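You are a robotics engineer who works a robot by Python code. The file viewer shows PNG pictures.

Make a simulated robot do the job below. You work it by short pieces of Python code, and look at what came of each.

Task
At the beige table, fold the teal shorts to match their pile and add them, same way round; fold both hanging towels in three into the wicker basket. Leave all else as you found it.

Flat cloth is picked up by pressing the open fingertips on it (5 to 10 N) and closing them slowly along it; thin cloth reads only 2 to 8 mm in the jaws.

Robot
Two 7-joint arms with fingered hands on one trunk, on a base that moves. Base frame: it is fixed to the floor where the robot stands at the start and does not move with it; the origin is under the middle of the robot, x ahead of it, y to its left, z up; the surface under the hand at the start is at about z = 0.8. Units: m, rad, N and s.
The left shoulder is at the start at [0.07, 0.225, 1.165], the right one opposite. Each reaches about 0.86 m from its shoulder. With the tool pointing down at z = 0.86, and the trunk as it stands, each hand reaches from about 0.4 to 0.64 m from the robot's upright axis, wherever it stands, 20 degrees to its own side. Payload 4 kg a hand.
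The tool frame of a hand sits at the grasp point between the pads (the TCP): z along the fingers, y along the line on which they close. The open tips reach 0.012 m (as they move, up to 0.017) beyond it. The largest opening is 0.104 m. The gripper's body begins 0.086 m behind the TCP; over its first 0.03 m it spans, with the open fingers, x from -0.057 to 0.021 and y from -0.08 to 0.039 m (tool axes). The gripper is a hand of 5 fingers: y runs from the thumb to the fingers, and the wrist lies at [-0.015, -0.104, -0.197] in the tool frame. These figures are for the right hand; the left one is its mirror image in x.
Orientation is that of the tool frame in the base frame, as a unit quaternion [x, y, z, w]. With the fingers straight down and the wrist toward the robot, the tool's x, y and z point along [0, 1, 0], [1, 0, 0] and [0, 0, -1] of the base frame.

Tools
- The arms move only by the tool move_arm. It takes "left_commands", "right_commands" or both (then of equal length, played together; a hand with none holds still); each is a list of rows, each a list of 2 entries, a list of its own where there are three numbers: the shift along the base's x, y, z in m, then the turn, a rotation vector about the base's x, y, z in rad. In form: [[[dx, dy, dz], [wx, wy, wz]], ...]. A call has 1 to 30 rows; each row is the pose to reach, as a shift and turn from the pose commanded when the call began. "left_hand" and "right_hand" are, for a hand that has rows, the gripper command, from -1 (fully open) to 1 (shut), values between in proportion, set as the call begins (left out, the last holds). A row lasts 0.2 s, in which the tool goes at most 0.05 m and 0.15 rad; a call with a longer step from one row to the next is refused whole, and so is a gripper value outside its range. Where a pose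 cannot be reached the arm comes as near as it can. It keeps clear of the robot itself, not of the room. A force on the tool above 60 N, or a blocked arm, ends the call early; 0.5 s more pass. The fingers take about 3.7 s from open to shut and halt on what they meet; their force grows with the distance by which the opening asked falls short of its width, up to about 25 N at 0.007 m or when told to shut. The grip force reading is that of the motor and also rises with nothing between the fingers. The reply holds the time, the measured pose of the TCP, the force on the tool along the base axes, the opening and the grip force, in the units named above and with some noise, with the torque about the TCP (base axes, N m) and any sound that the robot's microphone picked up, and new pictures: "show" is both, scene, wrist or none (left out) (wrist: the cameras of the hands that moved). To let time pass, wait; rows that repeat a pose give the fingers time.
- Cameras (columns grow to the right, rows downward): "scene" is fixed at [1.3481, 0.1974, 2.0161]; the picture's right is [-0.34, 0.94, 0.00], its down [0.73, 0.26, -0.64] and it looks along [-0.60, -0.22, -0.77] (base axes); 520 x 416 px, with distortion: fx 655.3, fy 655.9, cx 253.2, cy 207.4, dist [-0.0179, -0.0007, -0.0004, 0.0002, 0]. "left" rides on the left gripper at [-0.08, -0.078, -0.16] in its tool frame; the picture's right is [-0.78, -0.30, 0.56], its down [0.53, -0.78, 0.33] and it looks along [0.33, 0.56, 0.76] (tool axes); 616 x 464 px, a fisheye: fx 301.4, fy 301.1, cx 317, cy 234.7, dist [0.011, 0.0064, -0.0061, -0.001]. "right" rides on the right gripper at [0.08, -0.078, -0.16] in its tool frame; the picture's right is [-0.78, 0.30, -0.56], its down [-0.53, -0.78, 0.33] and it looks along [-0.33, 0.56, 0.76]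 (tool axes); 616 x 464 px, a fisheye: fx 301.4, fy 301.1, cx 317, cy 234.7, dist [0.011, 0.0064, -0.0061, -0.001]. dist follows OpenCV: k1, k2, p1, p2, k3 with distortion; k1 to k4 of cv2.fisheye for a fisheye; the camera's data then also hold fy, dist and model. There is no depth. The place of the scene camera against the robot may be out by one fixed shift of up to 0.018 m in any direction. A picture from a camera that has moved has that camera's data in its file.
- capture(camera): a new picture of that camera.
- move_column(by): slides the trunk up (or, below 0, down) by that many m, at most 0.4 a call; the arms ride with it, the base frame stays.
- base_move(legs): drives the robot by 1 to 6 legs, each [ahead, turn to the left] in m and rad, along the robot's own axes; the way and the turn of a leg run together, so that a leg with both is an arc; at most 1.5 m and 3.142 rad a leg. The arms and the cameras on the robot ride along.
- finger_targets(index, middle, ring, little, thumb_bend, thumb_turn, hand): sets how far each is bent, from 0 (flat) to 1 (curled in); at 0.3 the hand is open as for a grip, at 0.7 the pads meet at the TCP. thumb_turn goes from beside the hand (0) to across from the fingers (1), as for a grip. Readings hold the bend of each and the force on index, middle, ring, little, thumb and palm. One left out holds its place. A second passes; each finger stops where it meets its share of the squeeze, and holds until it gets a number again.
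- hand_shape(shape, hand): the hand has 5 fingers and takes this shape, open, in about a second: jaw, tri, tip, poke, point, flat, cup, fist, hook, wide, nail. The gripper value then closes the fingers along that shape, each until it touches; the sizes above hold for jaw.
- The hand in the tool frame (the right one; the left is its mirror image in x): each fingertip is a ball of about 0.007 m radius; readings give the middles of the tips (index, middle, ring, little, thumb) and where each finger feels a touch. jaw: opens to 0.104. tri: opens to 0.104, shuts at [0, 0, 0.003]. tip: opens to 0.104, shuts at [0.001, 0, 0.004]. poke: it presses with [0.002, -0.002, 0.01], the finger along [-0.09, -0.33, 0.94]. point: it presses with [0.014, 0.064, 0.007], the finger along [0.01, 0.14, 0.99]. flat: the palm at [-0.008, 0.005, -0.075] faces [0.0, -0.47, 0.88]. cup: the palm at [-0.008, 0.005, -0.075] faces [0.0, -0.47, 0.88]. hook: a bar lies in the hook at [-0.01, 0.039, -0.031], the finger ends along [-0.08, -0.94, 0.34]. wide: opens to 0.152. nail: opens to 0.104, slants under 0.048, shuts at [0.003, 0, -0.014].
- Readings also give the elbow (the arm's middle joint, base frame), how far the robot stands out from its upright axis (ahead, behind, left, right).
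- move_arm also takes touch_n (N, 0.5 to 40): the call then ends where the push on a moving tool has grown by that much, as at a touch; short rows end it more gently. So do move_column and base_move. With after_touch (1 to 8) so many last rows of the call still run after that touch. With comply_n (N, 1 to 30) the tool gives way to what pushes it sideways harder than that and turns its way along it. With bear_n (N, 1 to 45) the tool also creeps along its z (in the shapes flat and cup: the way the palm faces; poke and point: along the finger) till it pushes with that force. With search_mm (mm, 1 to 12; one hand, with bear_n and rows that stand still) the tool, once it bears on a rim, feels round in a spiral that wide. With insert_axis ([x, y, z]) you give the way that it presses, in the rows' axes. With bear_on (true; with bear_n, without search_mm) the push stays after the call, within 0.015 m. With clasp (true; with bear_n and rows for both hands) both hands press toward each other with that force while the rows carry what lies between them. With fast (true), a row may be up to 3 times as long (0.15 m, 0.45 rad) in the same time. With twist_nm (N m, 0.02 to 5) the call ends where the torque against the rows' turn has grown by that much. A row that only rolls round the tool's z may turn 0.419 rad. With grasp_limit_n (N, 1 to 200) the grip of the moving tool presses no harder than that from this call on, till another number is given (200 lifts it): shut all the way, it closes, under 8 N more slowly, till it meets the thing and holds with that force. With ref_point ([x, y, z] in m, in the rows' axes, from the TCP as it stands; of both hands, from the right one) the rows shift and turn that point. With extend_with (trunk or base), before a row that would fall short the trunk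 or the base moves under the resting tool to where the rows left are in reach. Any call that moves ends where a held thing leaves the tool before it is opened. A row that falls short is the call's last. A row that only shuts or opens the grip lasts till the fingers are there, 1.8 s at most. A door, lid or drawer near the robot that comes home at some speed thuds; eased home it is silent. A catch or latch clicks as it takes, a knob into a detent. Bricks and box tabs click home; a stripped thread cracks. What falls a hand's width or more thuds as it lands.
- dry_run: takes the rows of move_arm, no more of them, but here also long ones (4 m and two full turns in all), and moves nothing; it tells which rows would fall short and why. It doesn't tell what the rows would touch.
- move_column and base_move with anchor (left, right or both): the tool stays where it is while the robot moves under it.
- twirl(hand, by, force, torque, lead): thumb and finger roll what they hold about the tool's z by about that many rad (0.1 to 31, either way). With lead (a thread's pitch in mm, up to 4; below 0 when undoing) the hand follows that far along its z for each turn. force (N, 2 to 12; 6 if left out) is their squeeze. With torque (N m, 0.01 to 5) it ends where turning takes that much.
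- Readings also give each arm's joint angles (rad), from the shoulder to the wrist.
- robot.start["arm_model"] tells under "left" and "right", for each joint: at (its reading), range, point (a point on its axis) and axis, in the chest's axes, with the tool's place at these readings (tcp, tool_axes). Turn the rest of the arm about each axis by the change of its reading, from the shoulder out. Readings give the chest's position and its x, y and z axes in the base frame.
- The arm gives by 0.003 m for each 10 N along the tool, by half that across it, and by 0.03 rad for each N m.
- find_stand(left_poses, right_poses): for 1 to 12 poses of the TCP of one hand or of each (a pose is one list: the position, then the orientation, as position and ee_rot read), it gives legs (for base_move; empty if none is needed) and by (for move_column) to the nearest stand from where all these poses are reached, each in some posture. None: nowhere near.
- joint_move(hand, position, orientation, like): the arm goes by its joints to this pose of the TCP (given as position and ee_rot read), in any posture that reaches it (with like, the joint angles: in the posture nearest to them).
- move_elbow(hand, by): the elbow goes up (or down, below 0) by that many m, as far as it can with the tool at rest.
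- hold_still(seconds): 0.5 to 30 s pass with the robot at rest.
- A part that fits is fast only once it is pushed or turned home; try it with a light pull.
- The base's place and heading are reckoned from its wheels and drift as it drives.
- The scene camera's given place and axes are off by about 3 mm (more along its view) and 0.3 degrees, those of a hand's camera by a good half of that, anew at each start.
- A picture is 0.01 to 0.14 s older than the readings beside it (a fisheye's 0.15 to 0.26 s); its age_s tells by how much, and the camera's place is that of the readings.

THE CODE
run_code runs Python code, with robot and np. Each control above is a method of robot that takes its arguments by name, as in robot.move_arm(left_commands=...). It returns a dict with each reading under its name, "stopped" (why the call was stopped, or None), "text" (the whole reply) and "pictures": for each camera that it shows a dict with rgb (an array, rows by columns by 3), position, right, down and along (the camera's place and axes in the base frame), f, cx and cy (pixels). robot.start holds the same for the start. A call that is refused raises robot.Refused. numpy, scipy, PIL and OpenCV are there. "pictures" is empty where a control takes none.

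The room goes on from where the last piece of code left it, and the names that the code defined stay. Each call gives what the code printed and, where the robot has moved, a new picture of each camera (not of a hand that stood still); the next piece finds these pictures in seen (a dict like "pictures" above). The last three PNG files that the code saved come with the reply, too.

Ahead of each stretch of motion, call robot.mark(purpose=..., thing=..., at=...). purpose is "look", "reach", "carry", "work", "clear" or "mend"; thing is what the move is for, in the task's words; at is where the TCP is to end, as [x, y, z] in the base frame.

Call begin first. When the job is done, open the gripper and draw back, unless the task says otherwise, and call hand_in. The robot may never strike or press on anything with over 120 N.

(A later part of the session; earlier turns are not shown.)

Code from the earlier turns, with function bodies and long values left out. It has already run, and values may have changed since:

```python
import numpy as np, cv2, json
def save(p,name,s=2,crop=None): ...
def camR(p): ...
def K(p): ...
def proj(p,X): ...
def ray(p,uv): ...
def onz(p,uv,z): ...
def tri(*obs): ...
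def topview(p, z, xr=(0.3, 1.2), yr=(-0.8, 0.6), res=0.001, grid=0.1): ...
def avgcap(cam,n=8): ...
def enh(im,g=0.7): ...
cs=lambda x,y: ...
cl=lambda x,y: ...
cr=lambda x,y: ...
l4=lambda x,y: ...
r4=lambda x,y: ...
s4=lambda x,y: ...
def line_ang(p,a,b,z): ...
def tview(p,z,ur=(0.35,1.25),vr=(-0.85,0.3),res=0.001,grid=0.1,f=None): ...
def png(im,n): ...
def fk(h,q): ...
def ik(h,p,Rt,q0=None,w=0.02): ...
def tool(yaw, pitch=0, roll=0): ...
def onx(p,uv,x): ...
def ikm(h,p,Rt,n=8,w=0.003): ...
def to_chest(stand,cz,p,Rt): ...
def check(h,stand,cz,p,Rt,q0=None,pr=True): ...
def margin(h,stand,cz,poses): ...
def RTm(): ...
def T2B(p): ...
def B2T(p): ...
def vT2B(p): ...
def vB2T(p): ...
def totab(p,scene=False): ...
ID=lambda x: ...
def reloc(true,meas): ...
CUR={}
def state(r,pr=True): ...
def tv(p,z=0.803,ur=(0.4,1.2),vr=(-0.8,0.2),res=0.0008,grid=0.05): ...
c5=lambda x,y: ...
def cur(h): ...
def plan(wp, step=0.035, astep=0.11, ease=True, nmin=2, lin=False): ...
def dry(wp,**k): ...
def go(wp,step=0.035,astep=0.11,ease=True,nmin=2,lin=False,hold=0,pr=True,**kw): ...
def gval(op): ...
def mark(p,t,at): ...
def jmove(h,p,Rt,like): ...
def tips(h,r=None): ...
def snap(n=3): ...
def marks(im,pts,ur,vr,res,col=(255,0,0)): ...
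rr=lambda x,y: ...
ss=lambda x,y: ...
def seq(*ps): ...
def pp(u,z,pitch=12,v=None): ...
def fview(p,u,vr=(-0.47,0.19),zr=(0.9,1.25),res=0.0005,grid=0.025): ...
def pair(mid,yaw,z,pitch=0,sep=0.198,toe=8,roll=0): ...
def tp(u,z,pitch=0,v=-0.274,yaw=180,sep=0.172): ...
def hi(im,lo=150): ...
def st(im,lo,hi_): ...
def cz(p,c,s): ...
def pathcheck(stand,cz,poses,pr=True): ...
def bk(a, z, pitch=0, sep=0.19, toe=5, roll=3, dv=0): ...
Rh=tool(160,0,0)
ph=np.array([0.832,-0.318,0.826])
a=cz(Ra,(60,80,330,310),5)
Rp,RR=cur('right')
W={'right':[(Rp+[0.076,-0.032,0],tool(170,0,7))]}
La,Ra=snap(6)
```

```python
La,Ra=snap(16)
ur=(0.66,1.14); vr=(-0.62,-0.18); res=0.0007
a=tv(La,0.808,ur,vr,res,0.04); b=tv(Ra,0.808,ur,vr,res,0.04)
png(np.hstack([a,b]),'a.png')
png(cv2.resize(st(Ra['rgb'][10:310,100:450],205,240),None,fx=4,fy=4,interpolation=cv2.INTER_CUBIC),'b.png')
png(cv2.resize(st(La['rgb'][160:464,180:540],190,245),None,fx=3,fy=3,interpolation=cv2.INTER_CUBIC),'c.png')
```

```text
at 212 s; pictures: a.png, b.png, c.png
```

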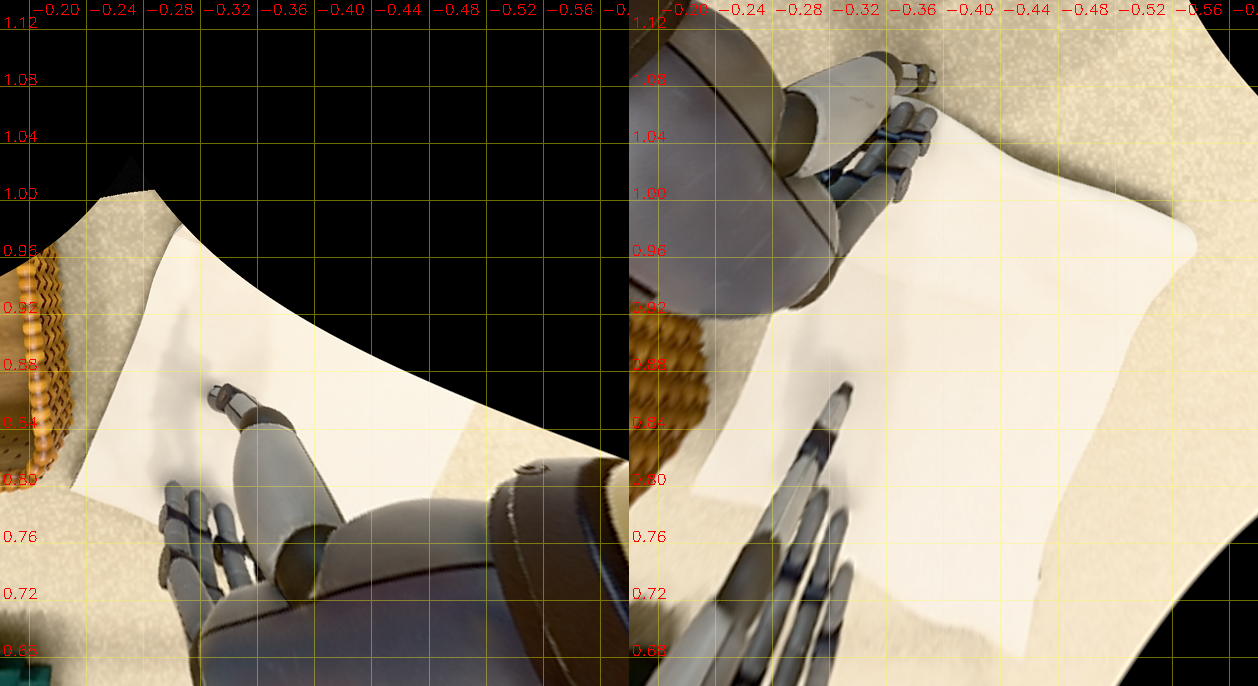

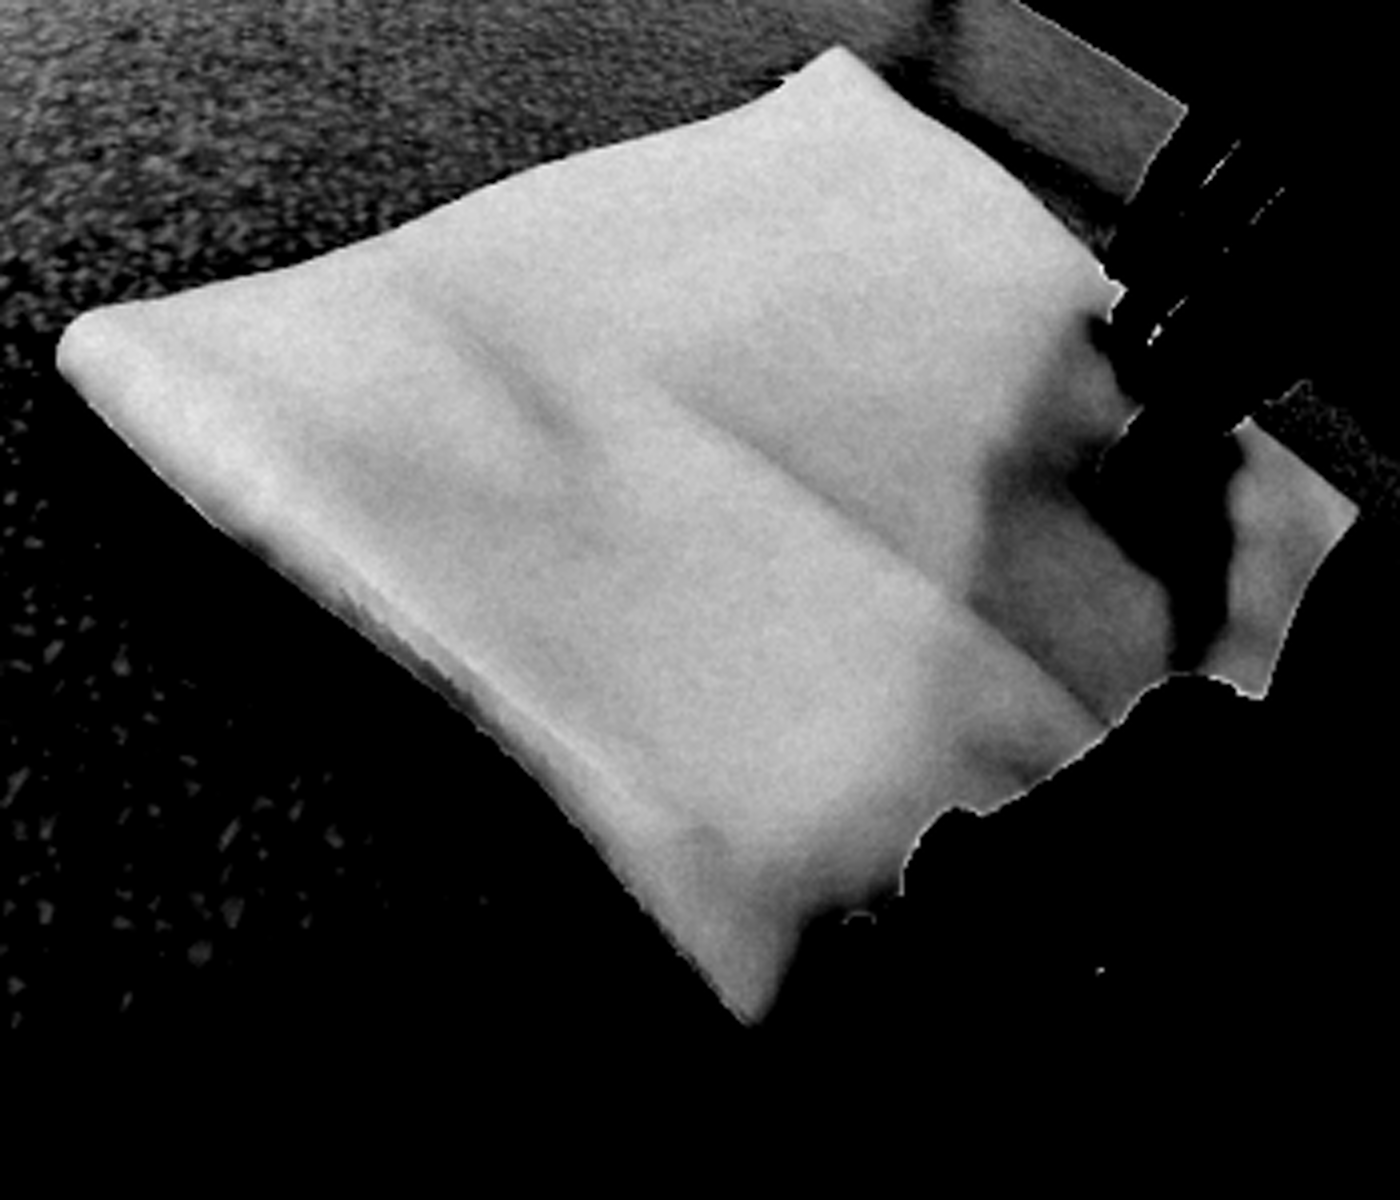

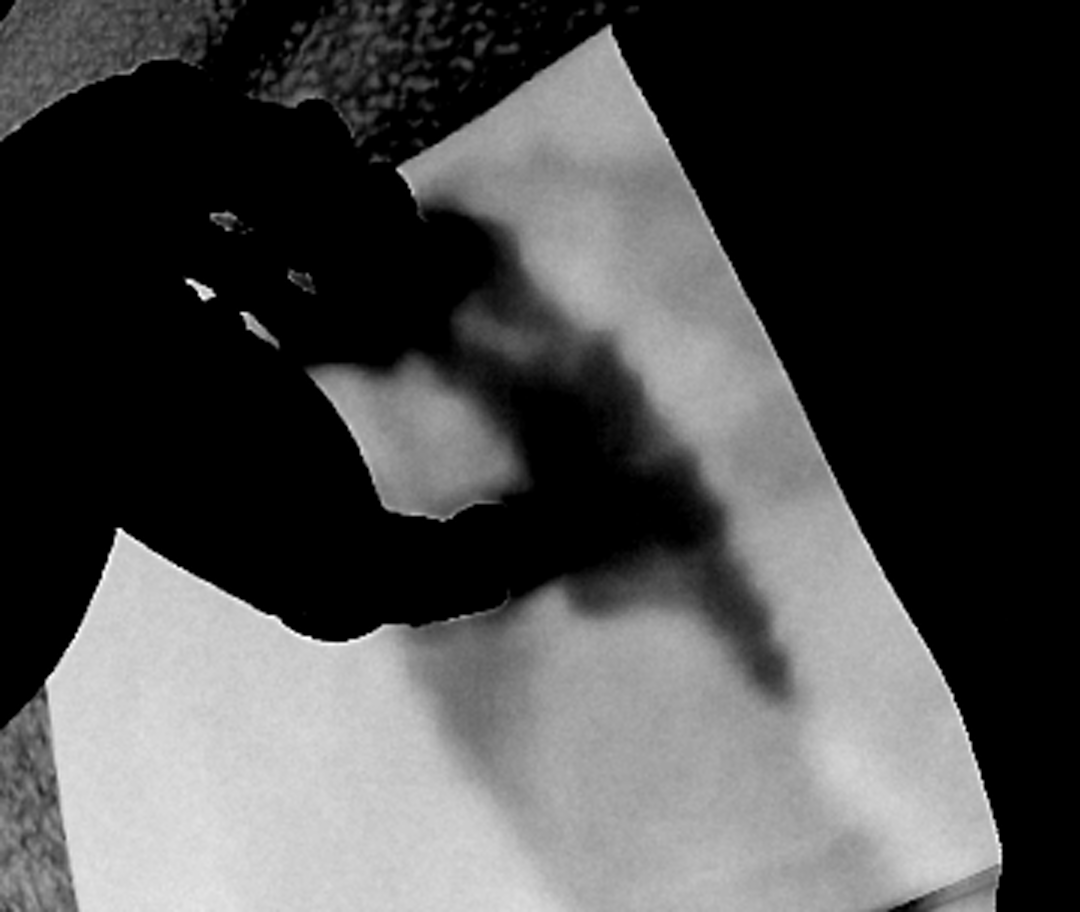

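```python
Rp,RR=cur('right')
W={'right':[(Rp+[0.018,-0.005,0],tool(168,0,7))]}
mark('mend','white towel',W['right'][0][0])
r=go(W,step=0.007,bear_n=4)
La,Ra=snap(10)
png(cv2.resize(st(Ra['rgb'][10:310,100:450],205,240),None,fx=3,fy=3,interpolation=cv2.INTER_CUBIC),'b.png')
png(cz(La,(360,160,540,464),3),'c.png')
```

```text
base [  1.455  -0.29  171.794] chest z 1.250 stopped None t 213.2
  left [ 0.832 -0.317  0.818] F [-1.4  1.3  5.8] gap 0.0547 gf 0.1 ff [0.0, 0.0, 0.0, 0.0, 0.0, 0.1] q [ 1.28  0.54 -1.88  1.44  0.64 -0.74  1.25] elb [ 1.06 -0.61  1.16]
  right [ 1.091 -0.391  0.816] F [-1.8  0.4  2.4] gap 0.0085 gf 0.0 ff [0.0, 0.1, 0.1, 0.0, 0.1, 0.0] q [ 1.03 -0.14 -1.94  1.68  0.38 -1.61  2.13] elb [ 1.14 -0.08  1.08]
at 213 s; pictures: scene, right, b.png, c.png
```

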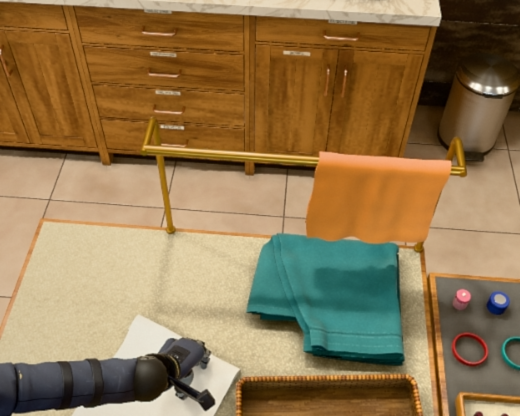

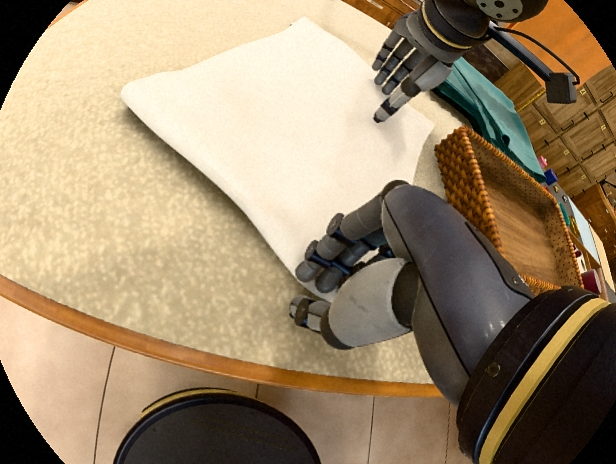

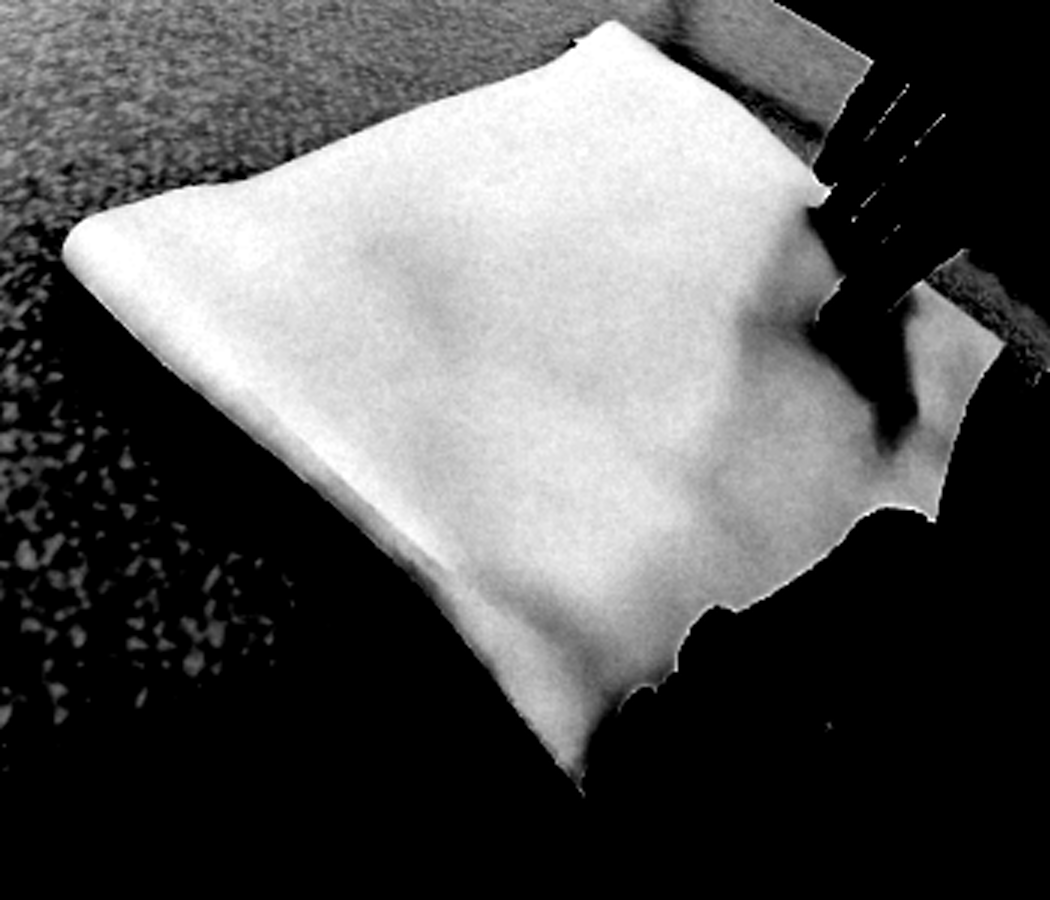

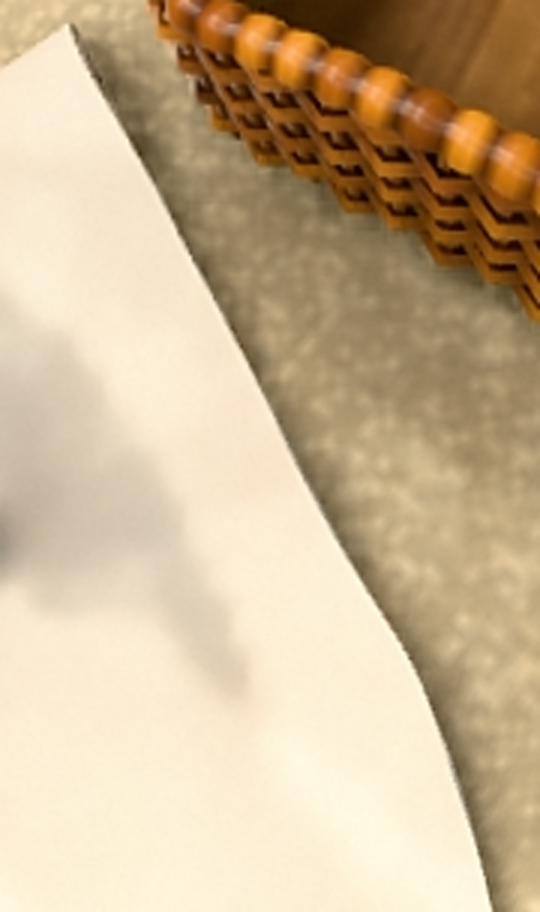

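```python
Lp,LR=cur('left'); Rp,RR=cur('right')
W={'left':[(Lp+[0,-0.005,0.03],LR),(np.array([0.82,-0.47,0.875]),tool(146,12,0)),(np.array([0.805,-0.625,0.845]),tool(128,28,0))],
   'right':[(Rp+[0,0,0.03],RR),(np.array([1.06,-0.34,0.88]),tool(166,2,5)),(np.array([1.01,-0.265,0.90]),tool(163,4,3))]}
dry(W)
mark('look','white towel',W['left'][-1][0])
r=go(W,step=0.035,right_hand=gval(0.055))
La,Ra=snap(16); S=totab(avgcap('scene',8),True)
save(La,'l.png',2); save(Ra,'r.png',2)
```

```text
12 rows: every row is in reach
base [  1.455  -0.29  171.794] chest z 1.250 stopped None t 216.2
  left [ 0.805 -0.626  0.843] F [-0.9  0.   0.5] gap 0.0547 gf 0.2 ff [0.1, 0.0, 0.1, 0.0, 0.1, 0.0] q [ 1.22  0.99 -2.12  0.85  0.47  0.88  0.96] elb [ 1.14 -0.73  1.17]
  right [ 1.009 -0.265  0.898] F [ 0.7  0.2 -0.6] gap 0.0547 gf 0.1 ff [0.0, 0.0, 0.0, 0.0, 0.0, 0.0] q [ 1.06  0.21 -1.62  1.92  0.35 -1.73  1.81] elb [1.15 0.04 1.09]
at 216 s; pictures: scene, right, left, l.png, r.png
```

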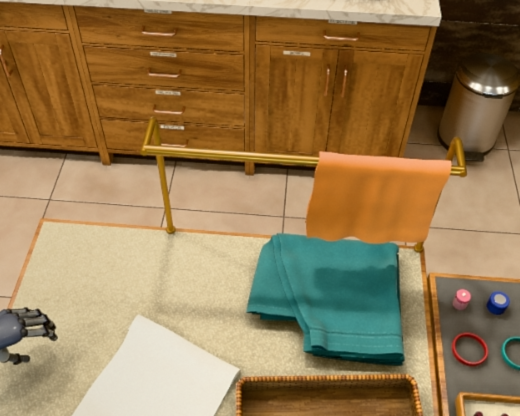

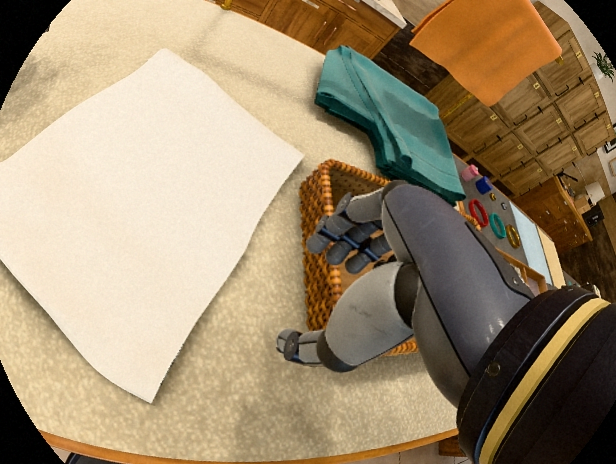

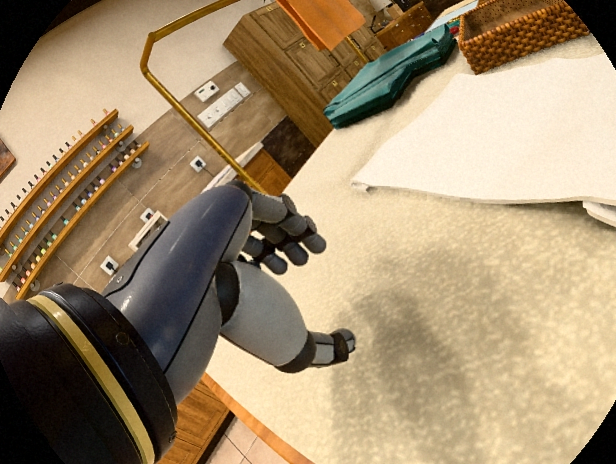

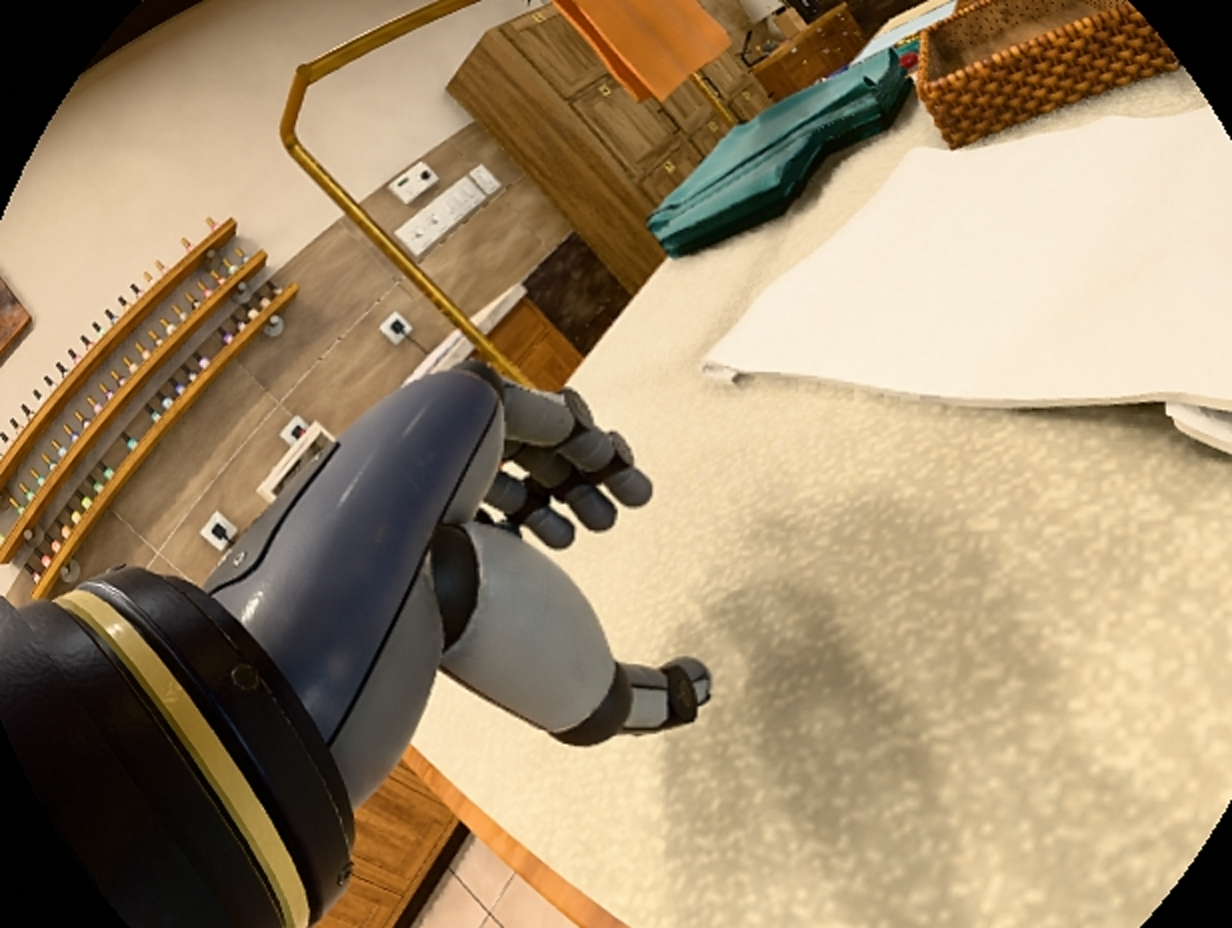

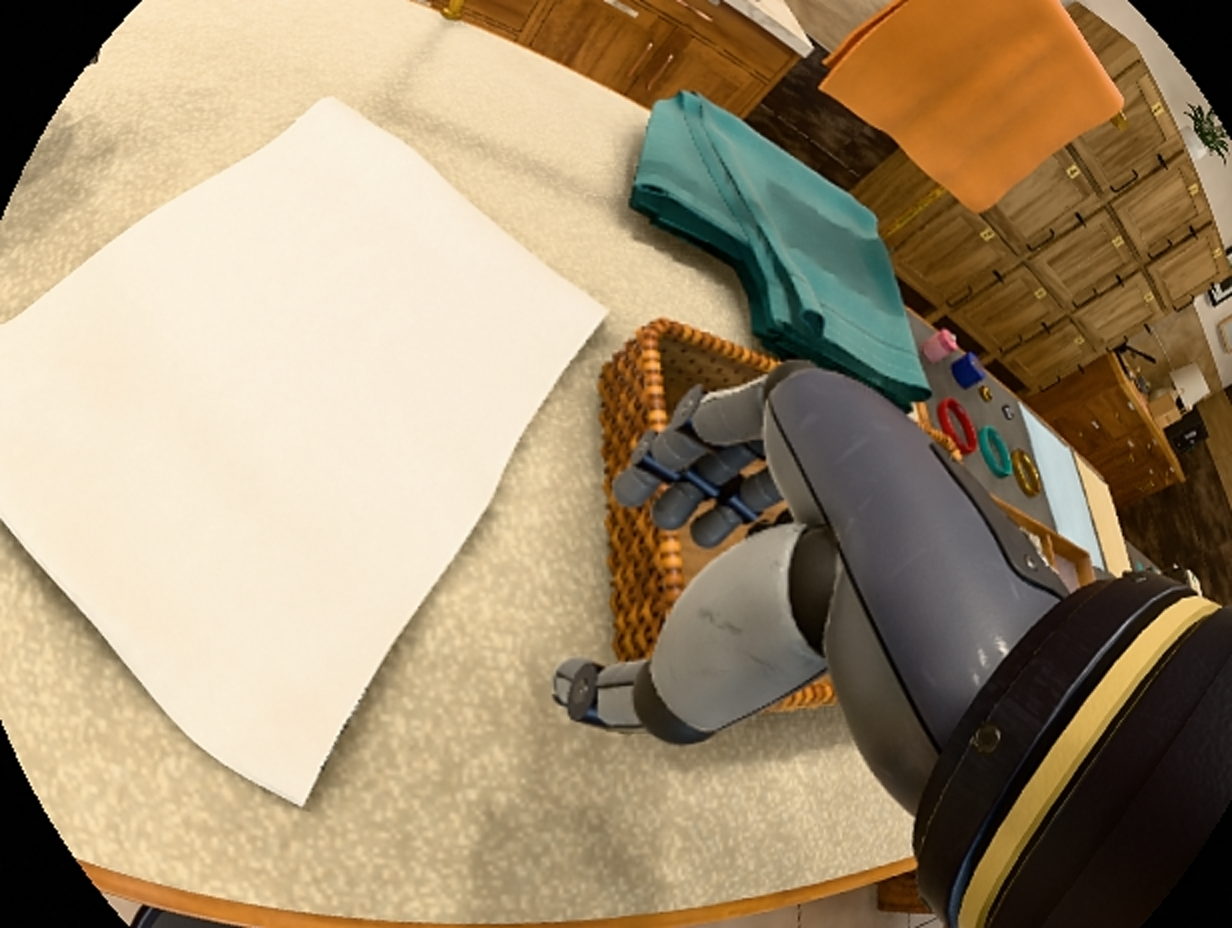

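```python
png(np.vstack([cz(La,(340,160,480,220),10),cz(La,(476,175,616,240),10)]),'a.png')
png(np.hstack([cz(Ra,(130,300,220,415),8),cz(Ra,(230,140,320,255),8)]),'b.png')
ur=(0.66,1.14); vr=(-0.62,-0.18); res=0.0007
png(np.hstack([tv(La,0.806,ur,vr,res,0.04),tv(Ra,0.806,ur,vr,res,0.04)]),'c.png')
```

```text
at 216 s; pictures: a.png, b.png, c.png
```

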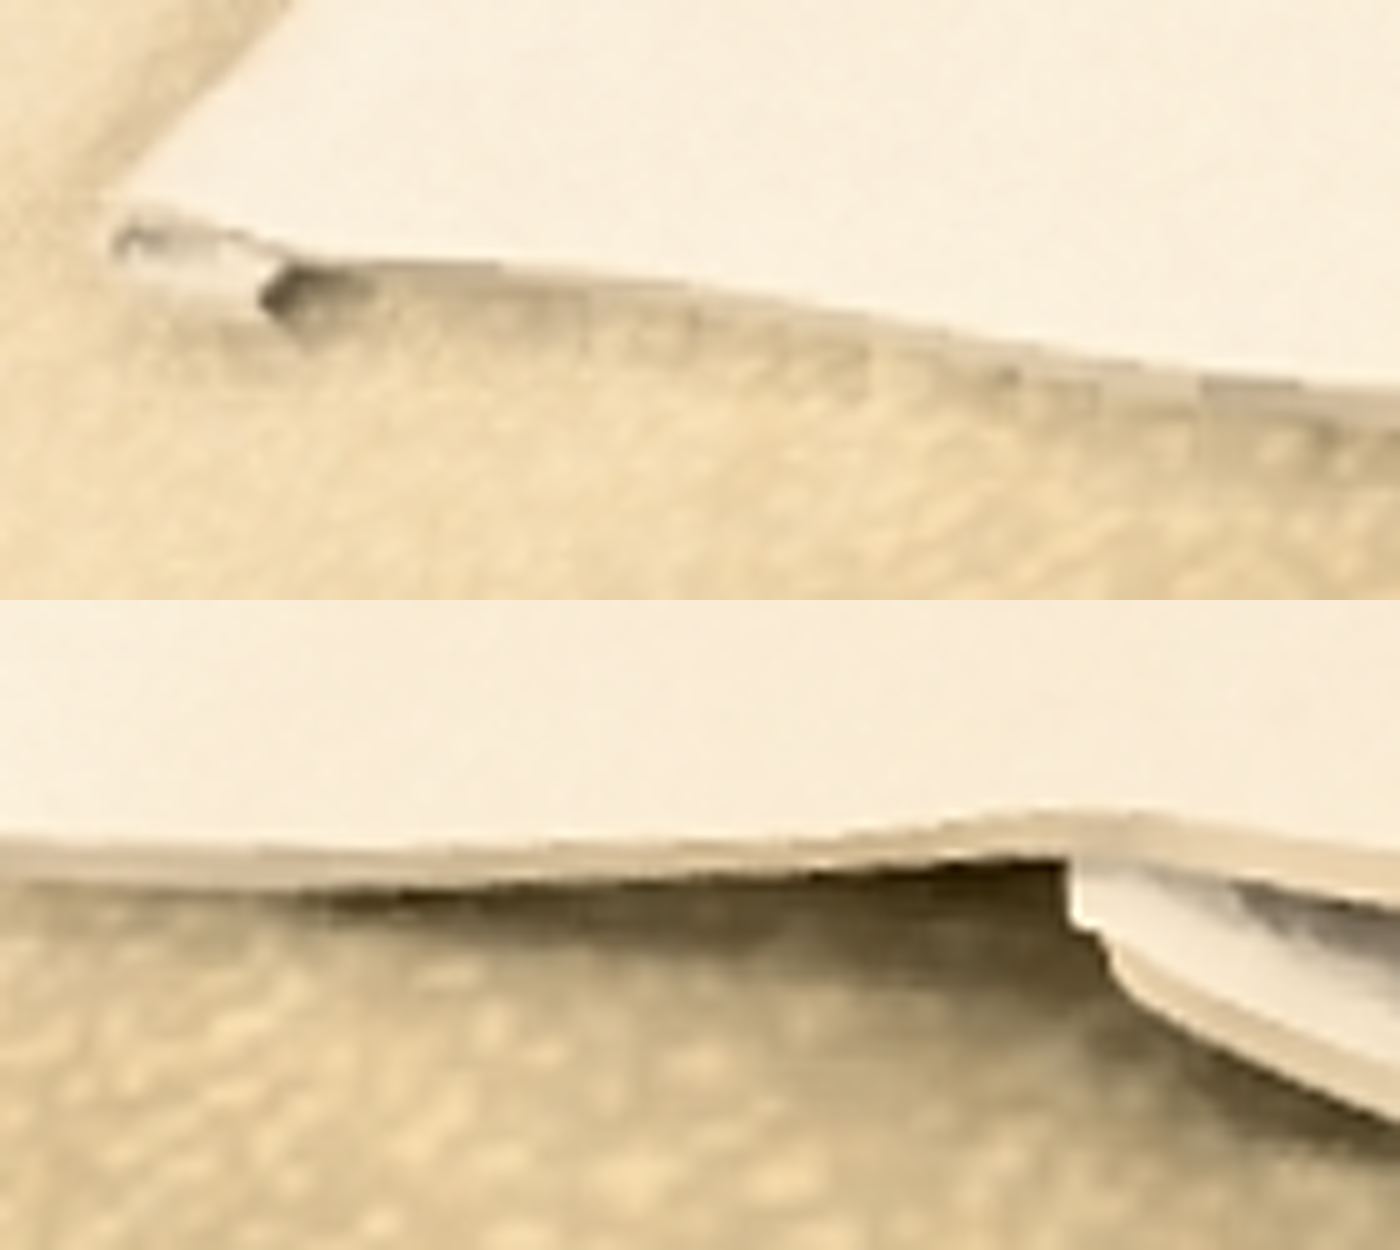

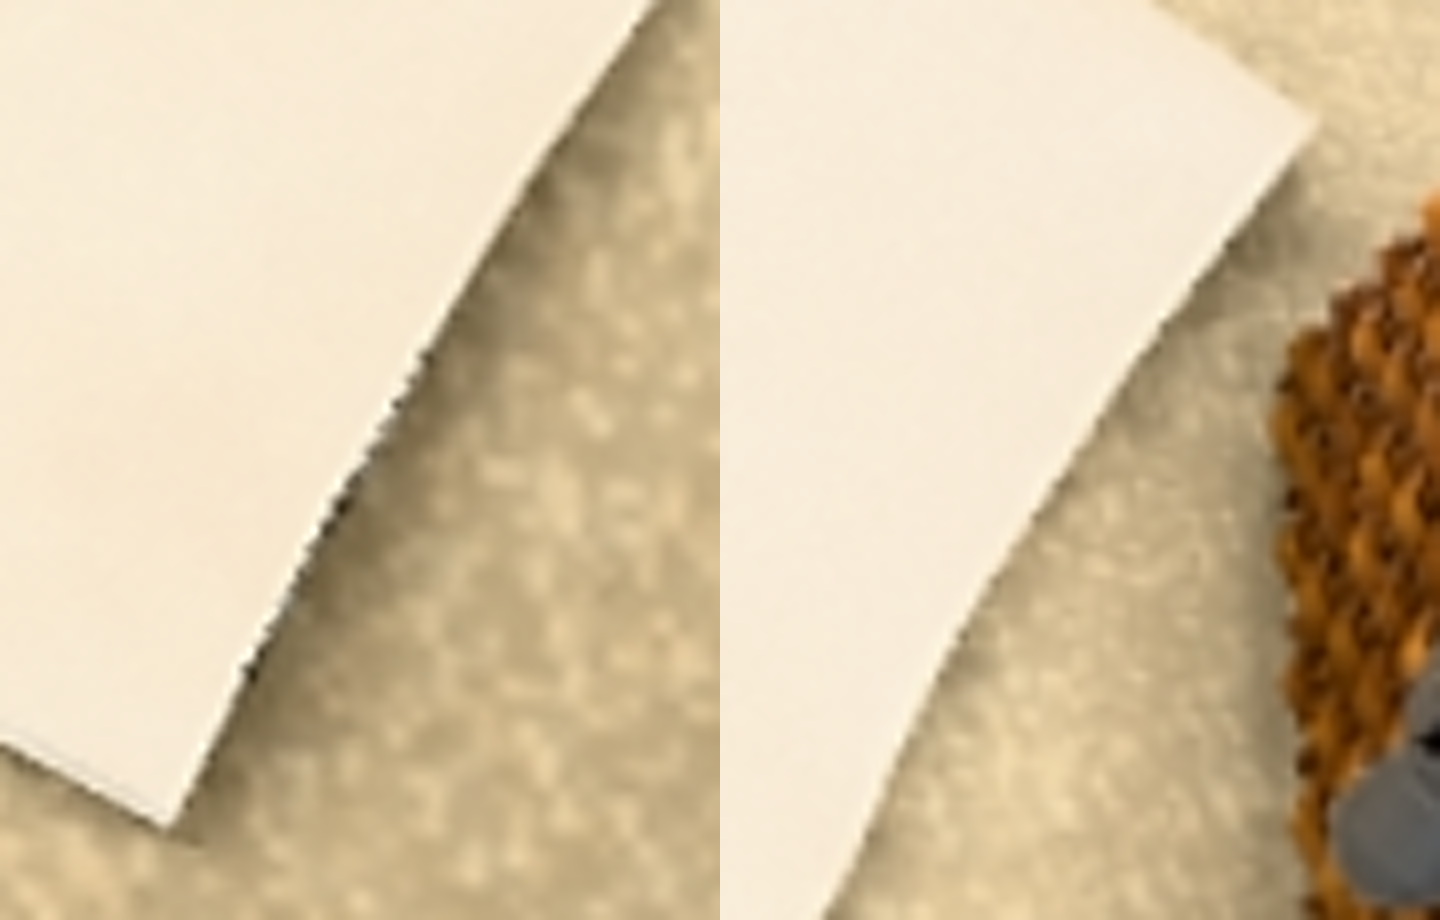

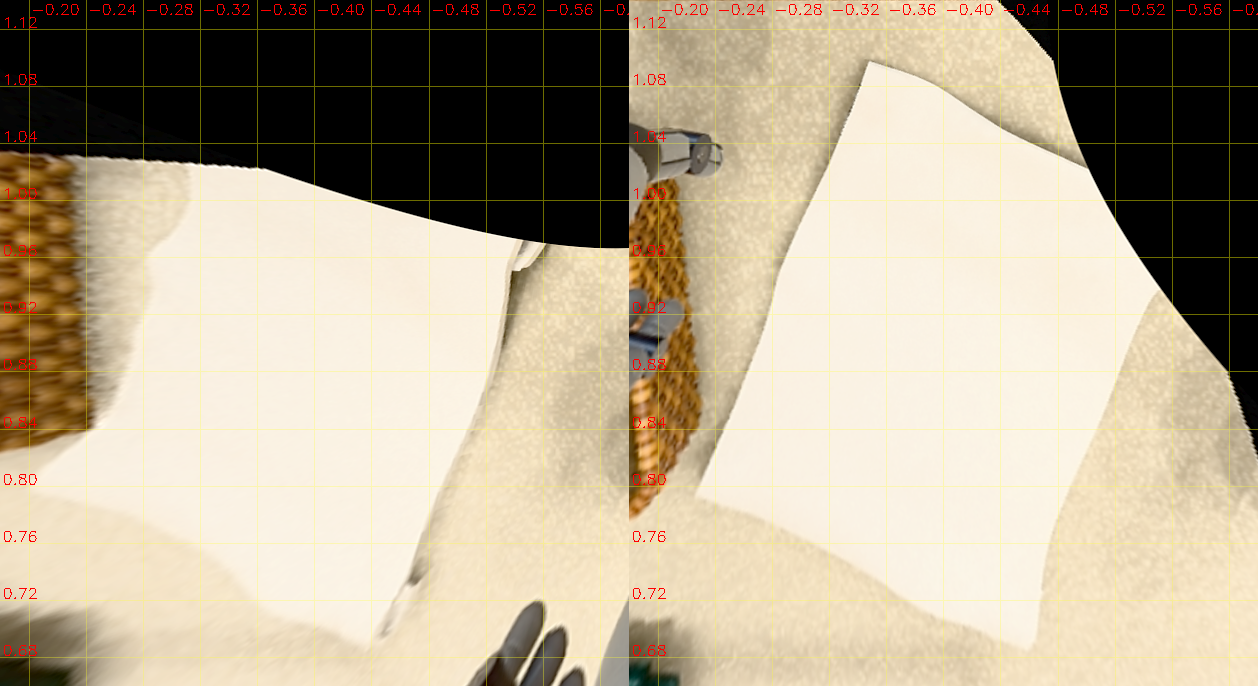

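```python
S0=totab(robot.start['pictures']['scene'],True)
png(np.vstack([fview(S0,0.564,(-0.47,0.19),(0.88,1.2),0.0005,0.02)]),'a.png')
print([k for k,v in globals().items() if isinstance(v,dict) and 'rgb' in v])
png(np.hstack([cz(S,(120,300,170,350),10),cz(S,(205,350,255,400),10)]),'b.png')
```

```text
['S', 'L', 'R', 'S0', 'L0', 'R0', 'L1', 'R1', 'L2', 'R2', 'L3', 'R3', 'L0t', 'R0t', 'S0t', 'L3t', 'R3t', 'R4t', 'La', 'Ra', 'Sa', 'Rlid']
at 216 s; pictures: a.png, b.png
```

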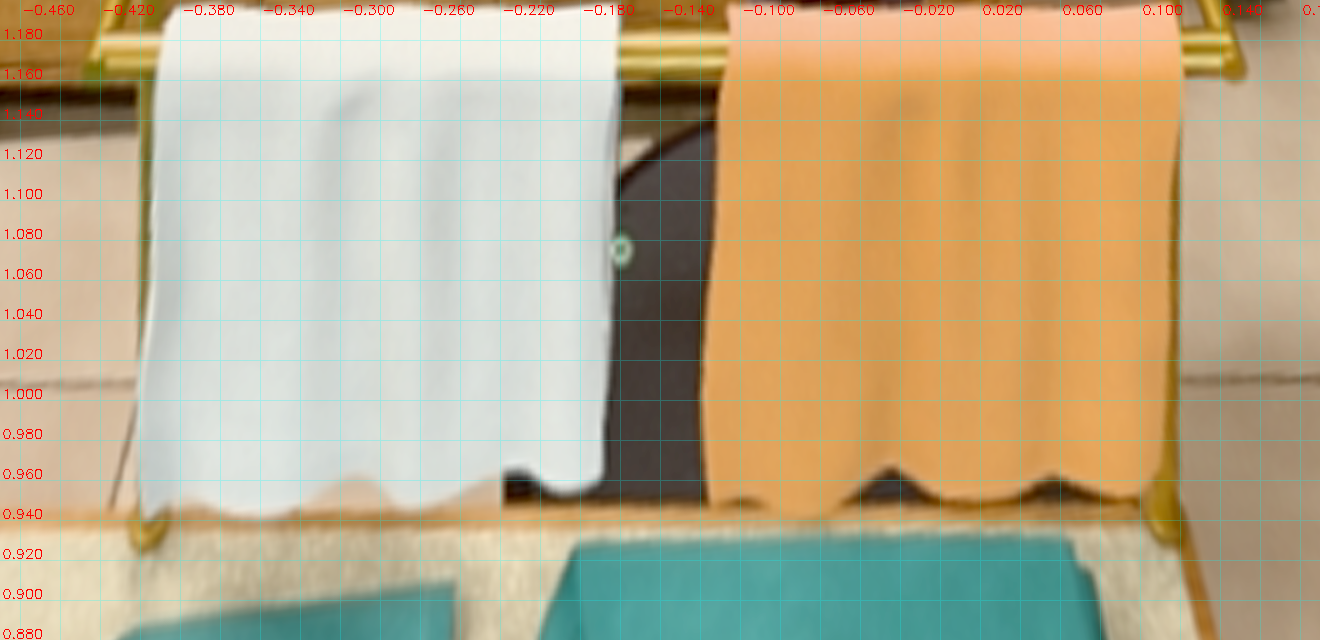

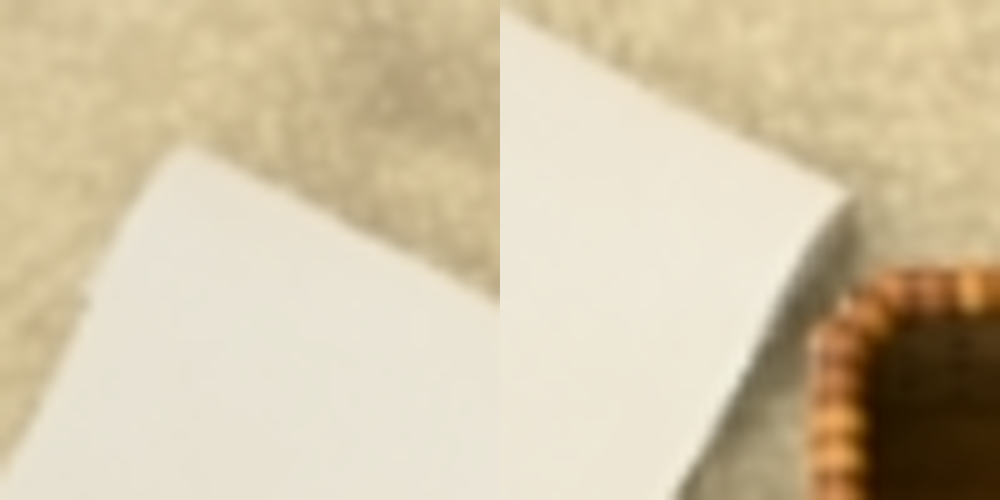

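```python
def vcam(h,p,Rt):
    ref=La if h=='left' else Ra
    p0,R0_=cur(h); q=dict(ref); D=Rt@R0_.T
    q['position']=p+D@(ref['position']-p0)
    for k in('right','down','along'): q[k]=D@ref[k]
    return q
X=np.array([[0.985,-0.57,0.812],[0.945,-0.545,0.808],[0.72,-0.465,0.81]])
q0=np.array(CUR['r']['left_joint angles'])
for p,Rt in[((0.86,-0.61,0.845),tool(122,30,0)),((0.84,-0.60,0.845),tool(112,32,0)),((0.84,-0.60,0.85),tool(112,38,0)),((0.88,-0.62,0.845),tool(128,30,0))]:
    c=vcam('left',np.array(p),Rt); d=X[1]-c['position']
    print(p,c['position'].round(3),'az %.0f el %.0f'%(np.degrees(np.arctan2(d[1],d[0])),np.degrees(np.arctan2(-d[2],np.hypot(*d[:2])))),proj(c,X).round().tolist())
    check('left',CUR['stand'],1.25,p,Rt,q0)
```

```text
(0.86, -0.61, 0.845) [ 1.005 -0.692  0.944] az 112 el 41 [[544.0, 245.0], [485.0, 232.0], [316.0, 220.0]]
left [ 0.86 -0.61  0.84] err 0.000 0.00 q [ 1.22  1.11 -2.11  1.09  0.45  0.88  0.83] marg 0.46 j3 elbow [0.22 0.51 1.18]
(0.84, -0.6, 0.845) [ 0.97  -0.709  0.939] az 99 el 38 [[563.0, 222.0], [499.0, 222.0], [306.0, 242.0]]
left [ 0.84 -0.6   0.84] err 0.000 0.00 q [ 1.18  0.92 -2.12  0.74  0.41  1.18  0.9 ] marg 0.44 j3 elbow [0.26 0.48 1.16]
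(0.84, -0.6, 0.85) [ 0.973 -0.718  0.928] az 99 el 34 [[567.0, 227.0], [505.0, 232.0], [318.0, 257.0]]
left [ 0.84 -0.6   0.85] err 0.000 0.00 q [ 1.1   0.89 -2.07  0.64  0.48  1.31  0.87] marg 0.50 j3 elbow [0.26 0.47 1.14]
(0.88, -0.62, 0.845) [ 1.033 -0.687  0.944] az 122 el 39 [[519.0, 252.0], [469.0, 232.0], [322.0, 207.0]]
left [ 0.88 -0.62  0.84] err 0.000 0.00 q [ 1.2   1.22 -2.07  1.25  0.52  0.76  0.74] marg 0.49 j3 elbow [0.19 0.53 1.19]
at 216 s; pictures: none, as the robot has not moved
```

```python
Lb,Rb=La,Ra
W={'left':[(np.array([0.848,-0.595,0.847]),tool(115,33,0))]}
dry(W)
mark('look','white towel',W['left'][-1][0])
r=go(W,step=0.02,astep=0.08)
La,Ra=snap(20)
png(cz(La,(450,180,616,290),9),'a.png'); png(cz(La,(290,190,400,270),10),'b.png')
```

```text
3 rows: every row is in reach
base [  1.455  -0.29  171.794] chest z 1.250 stopped None t 217.5
  left [ 0.848 -0.595  0.848] F [-4.6 -0.5  1.9] gap 0.0547 gf 0.1 ff [0.0, 0.1, 0.0, 0.1, 0.0, 0.0] q [ 1.18  1.   -2.09  0.88  0.43  1.09  0.86] elb [ 1.14 -0.74  1.17]
  right [ 1.009 -0.265  0.898] F [ 0.7  0.2 -0.1] gap 0.0547 gf 0.1 ff [0.1, 0.1, 0.1, 0.1, 0.0, 0.0] q [ 1.06  0.21 -1.63  1.92  0.35 -1.73  1.81] elb [1.15 0.04 1.09]
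at 217 s; pictures: scene, left, a.png, b.png
```

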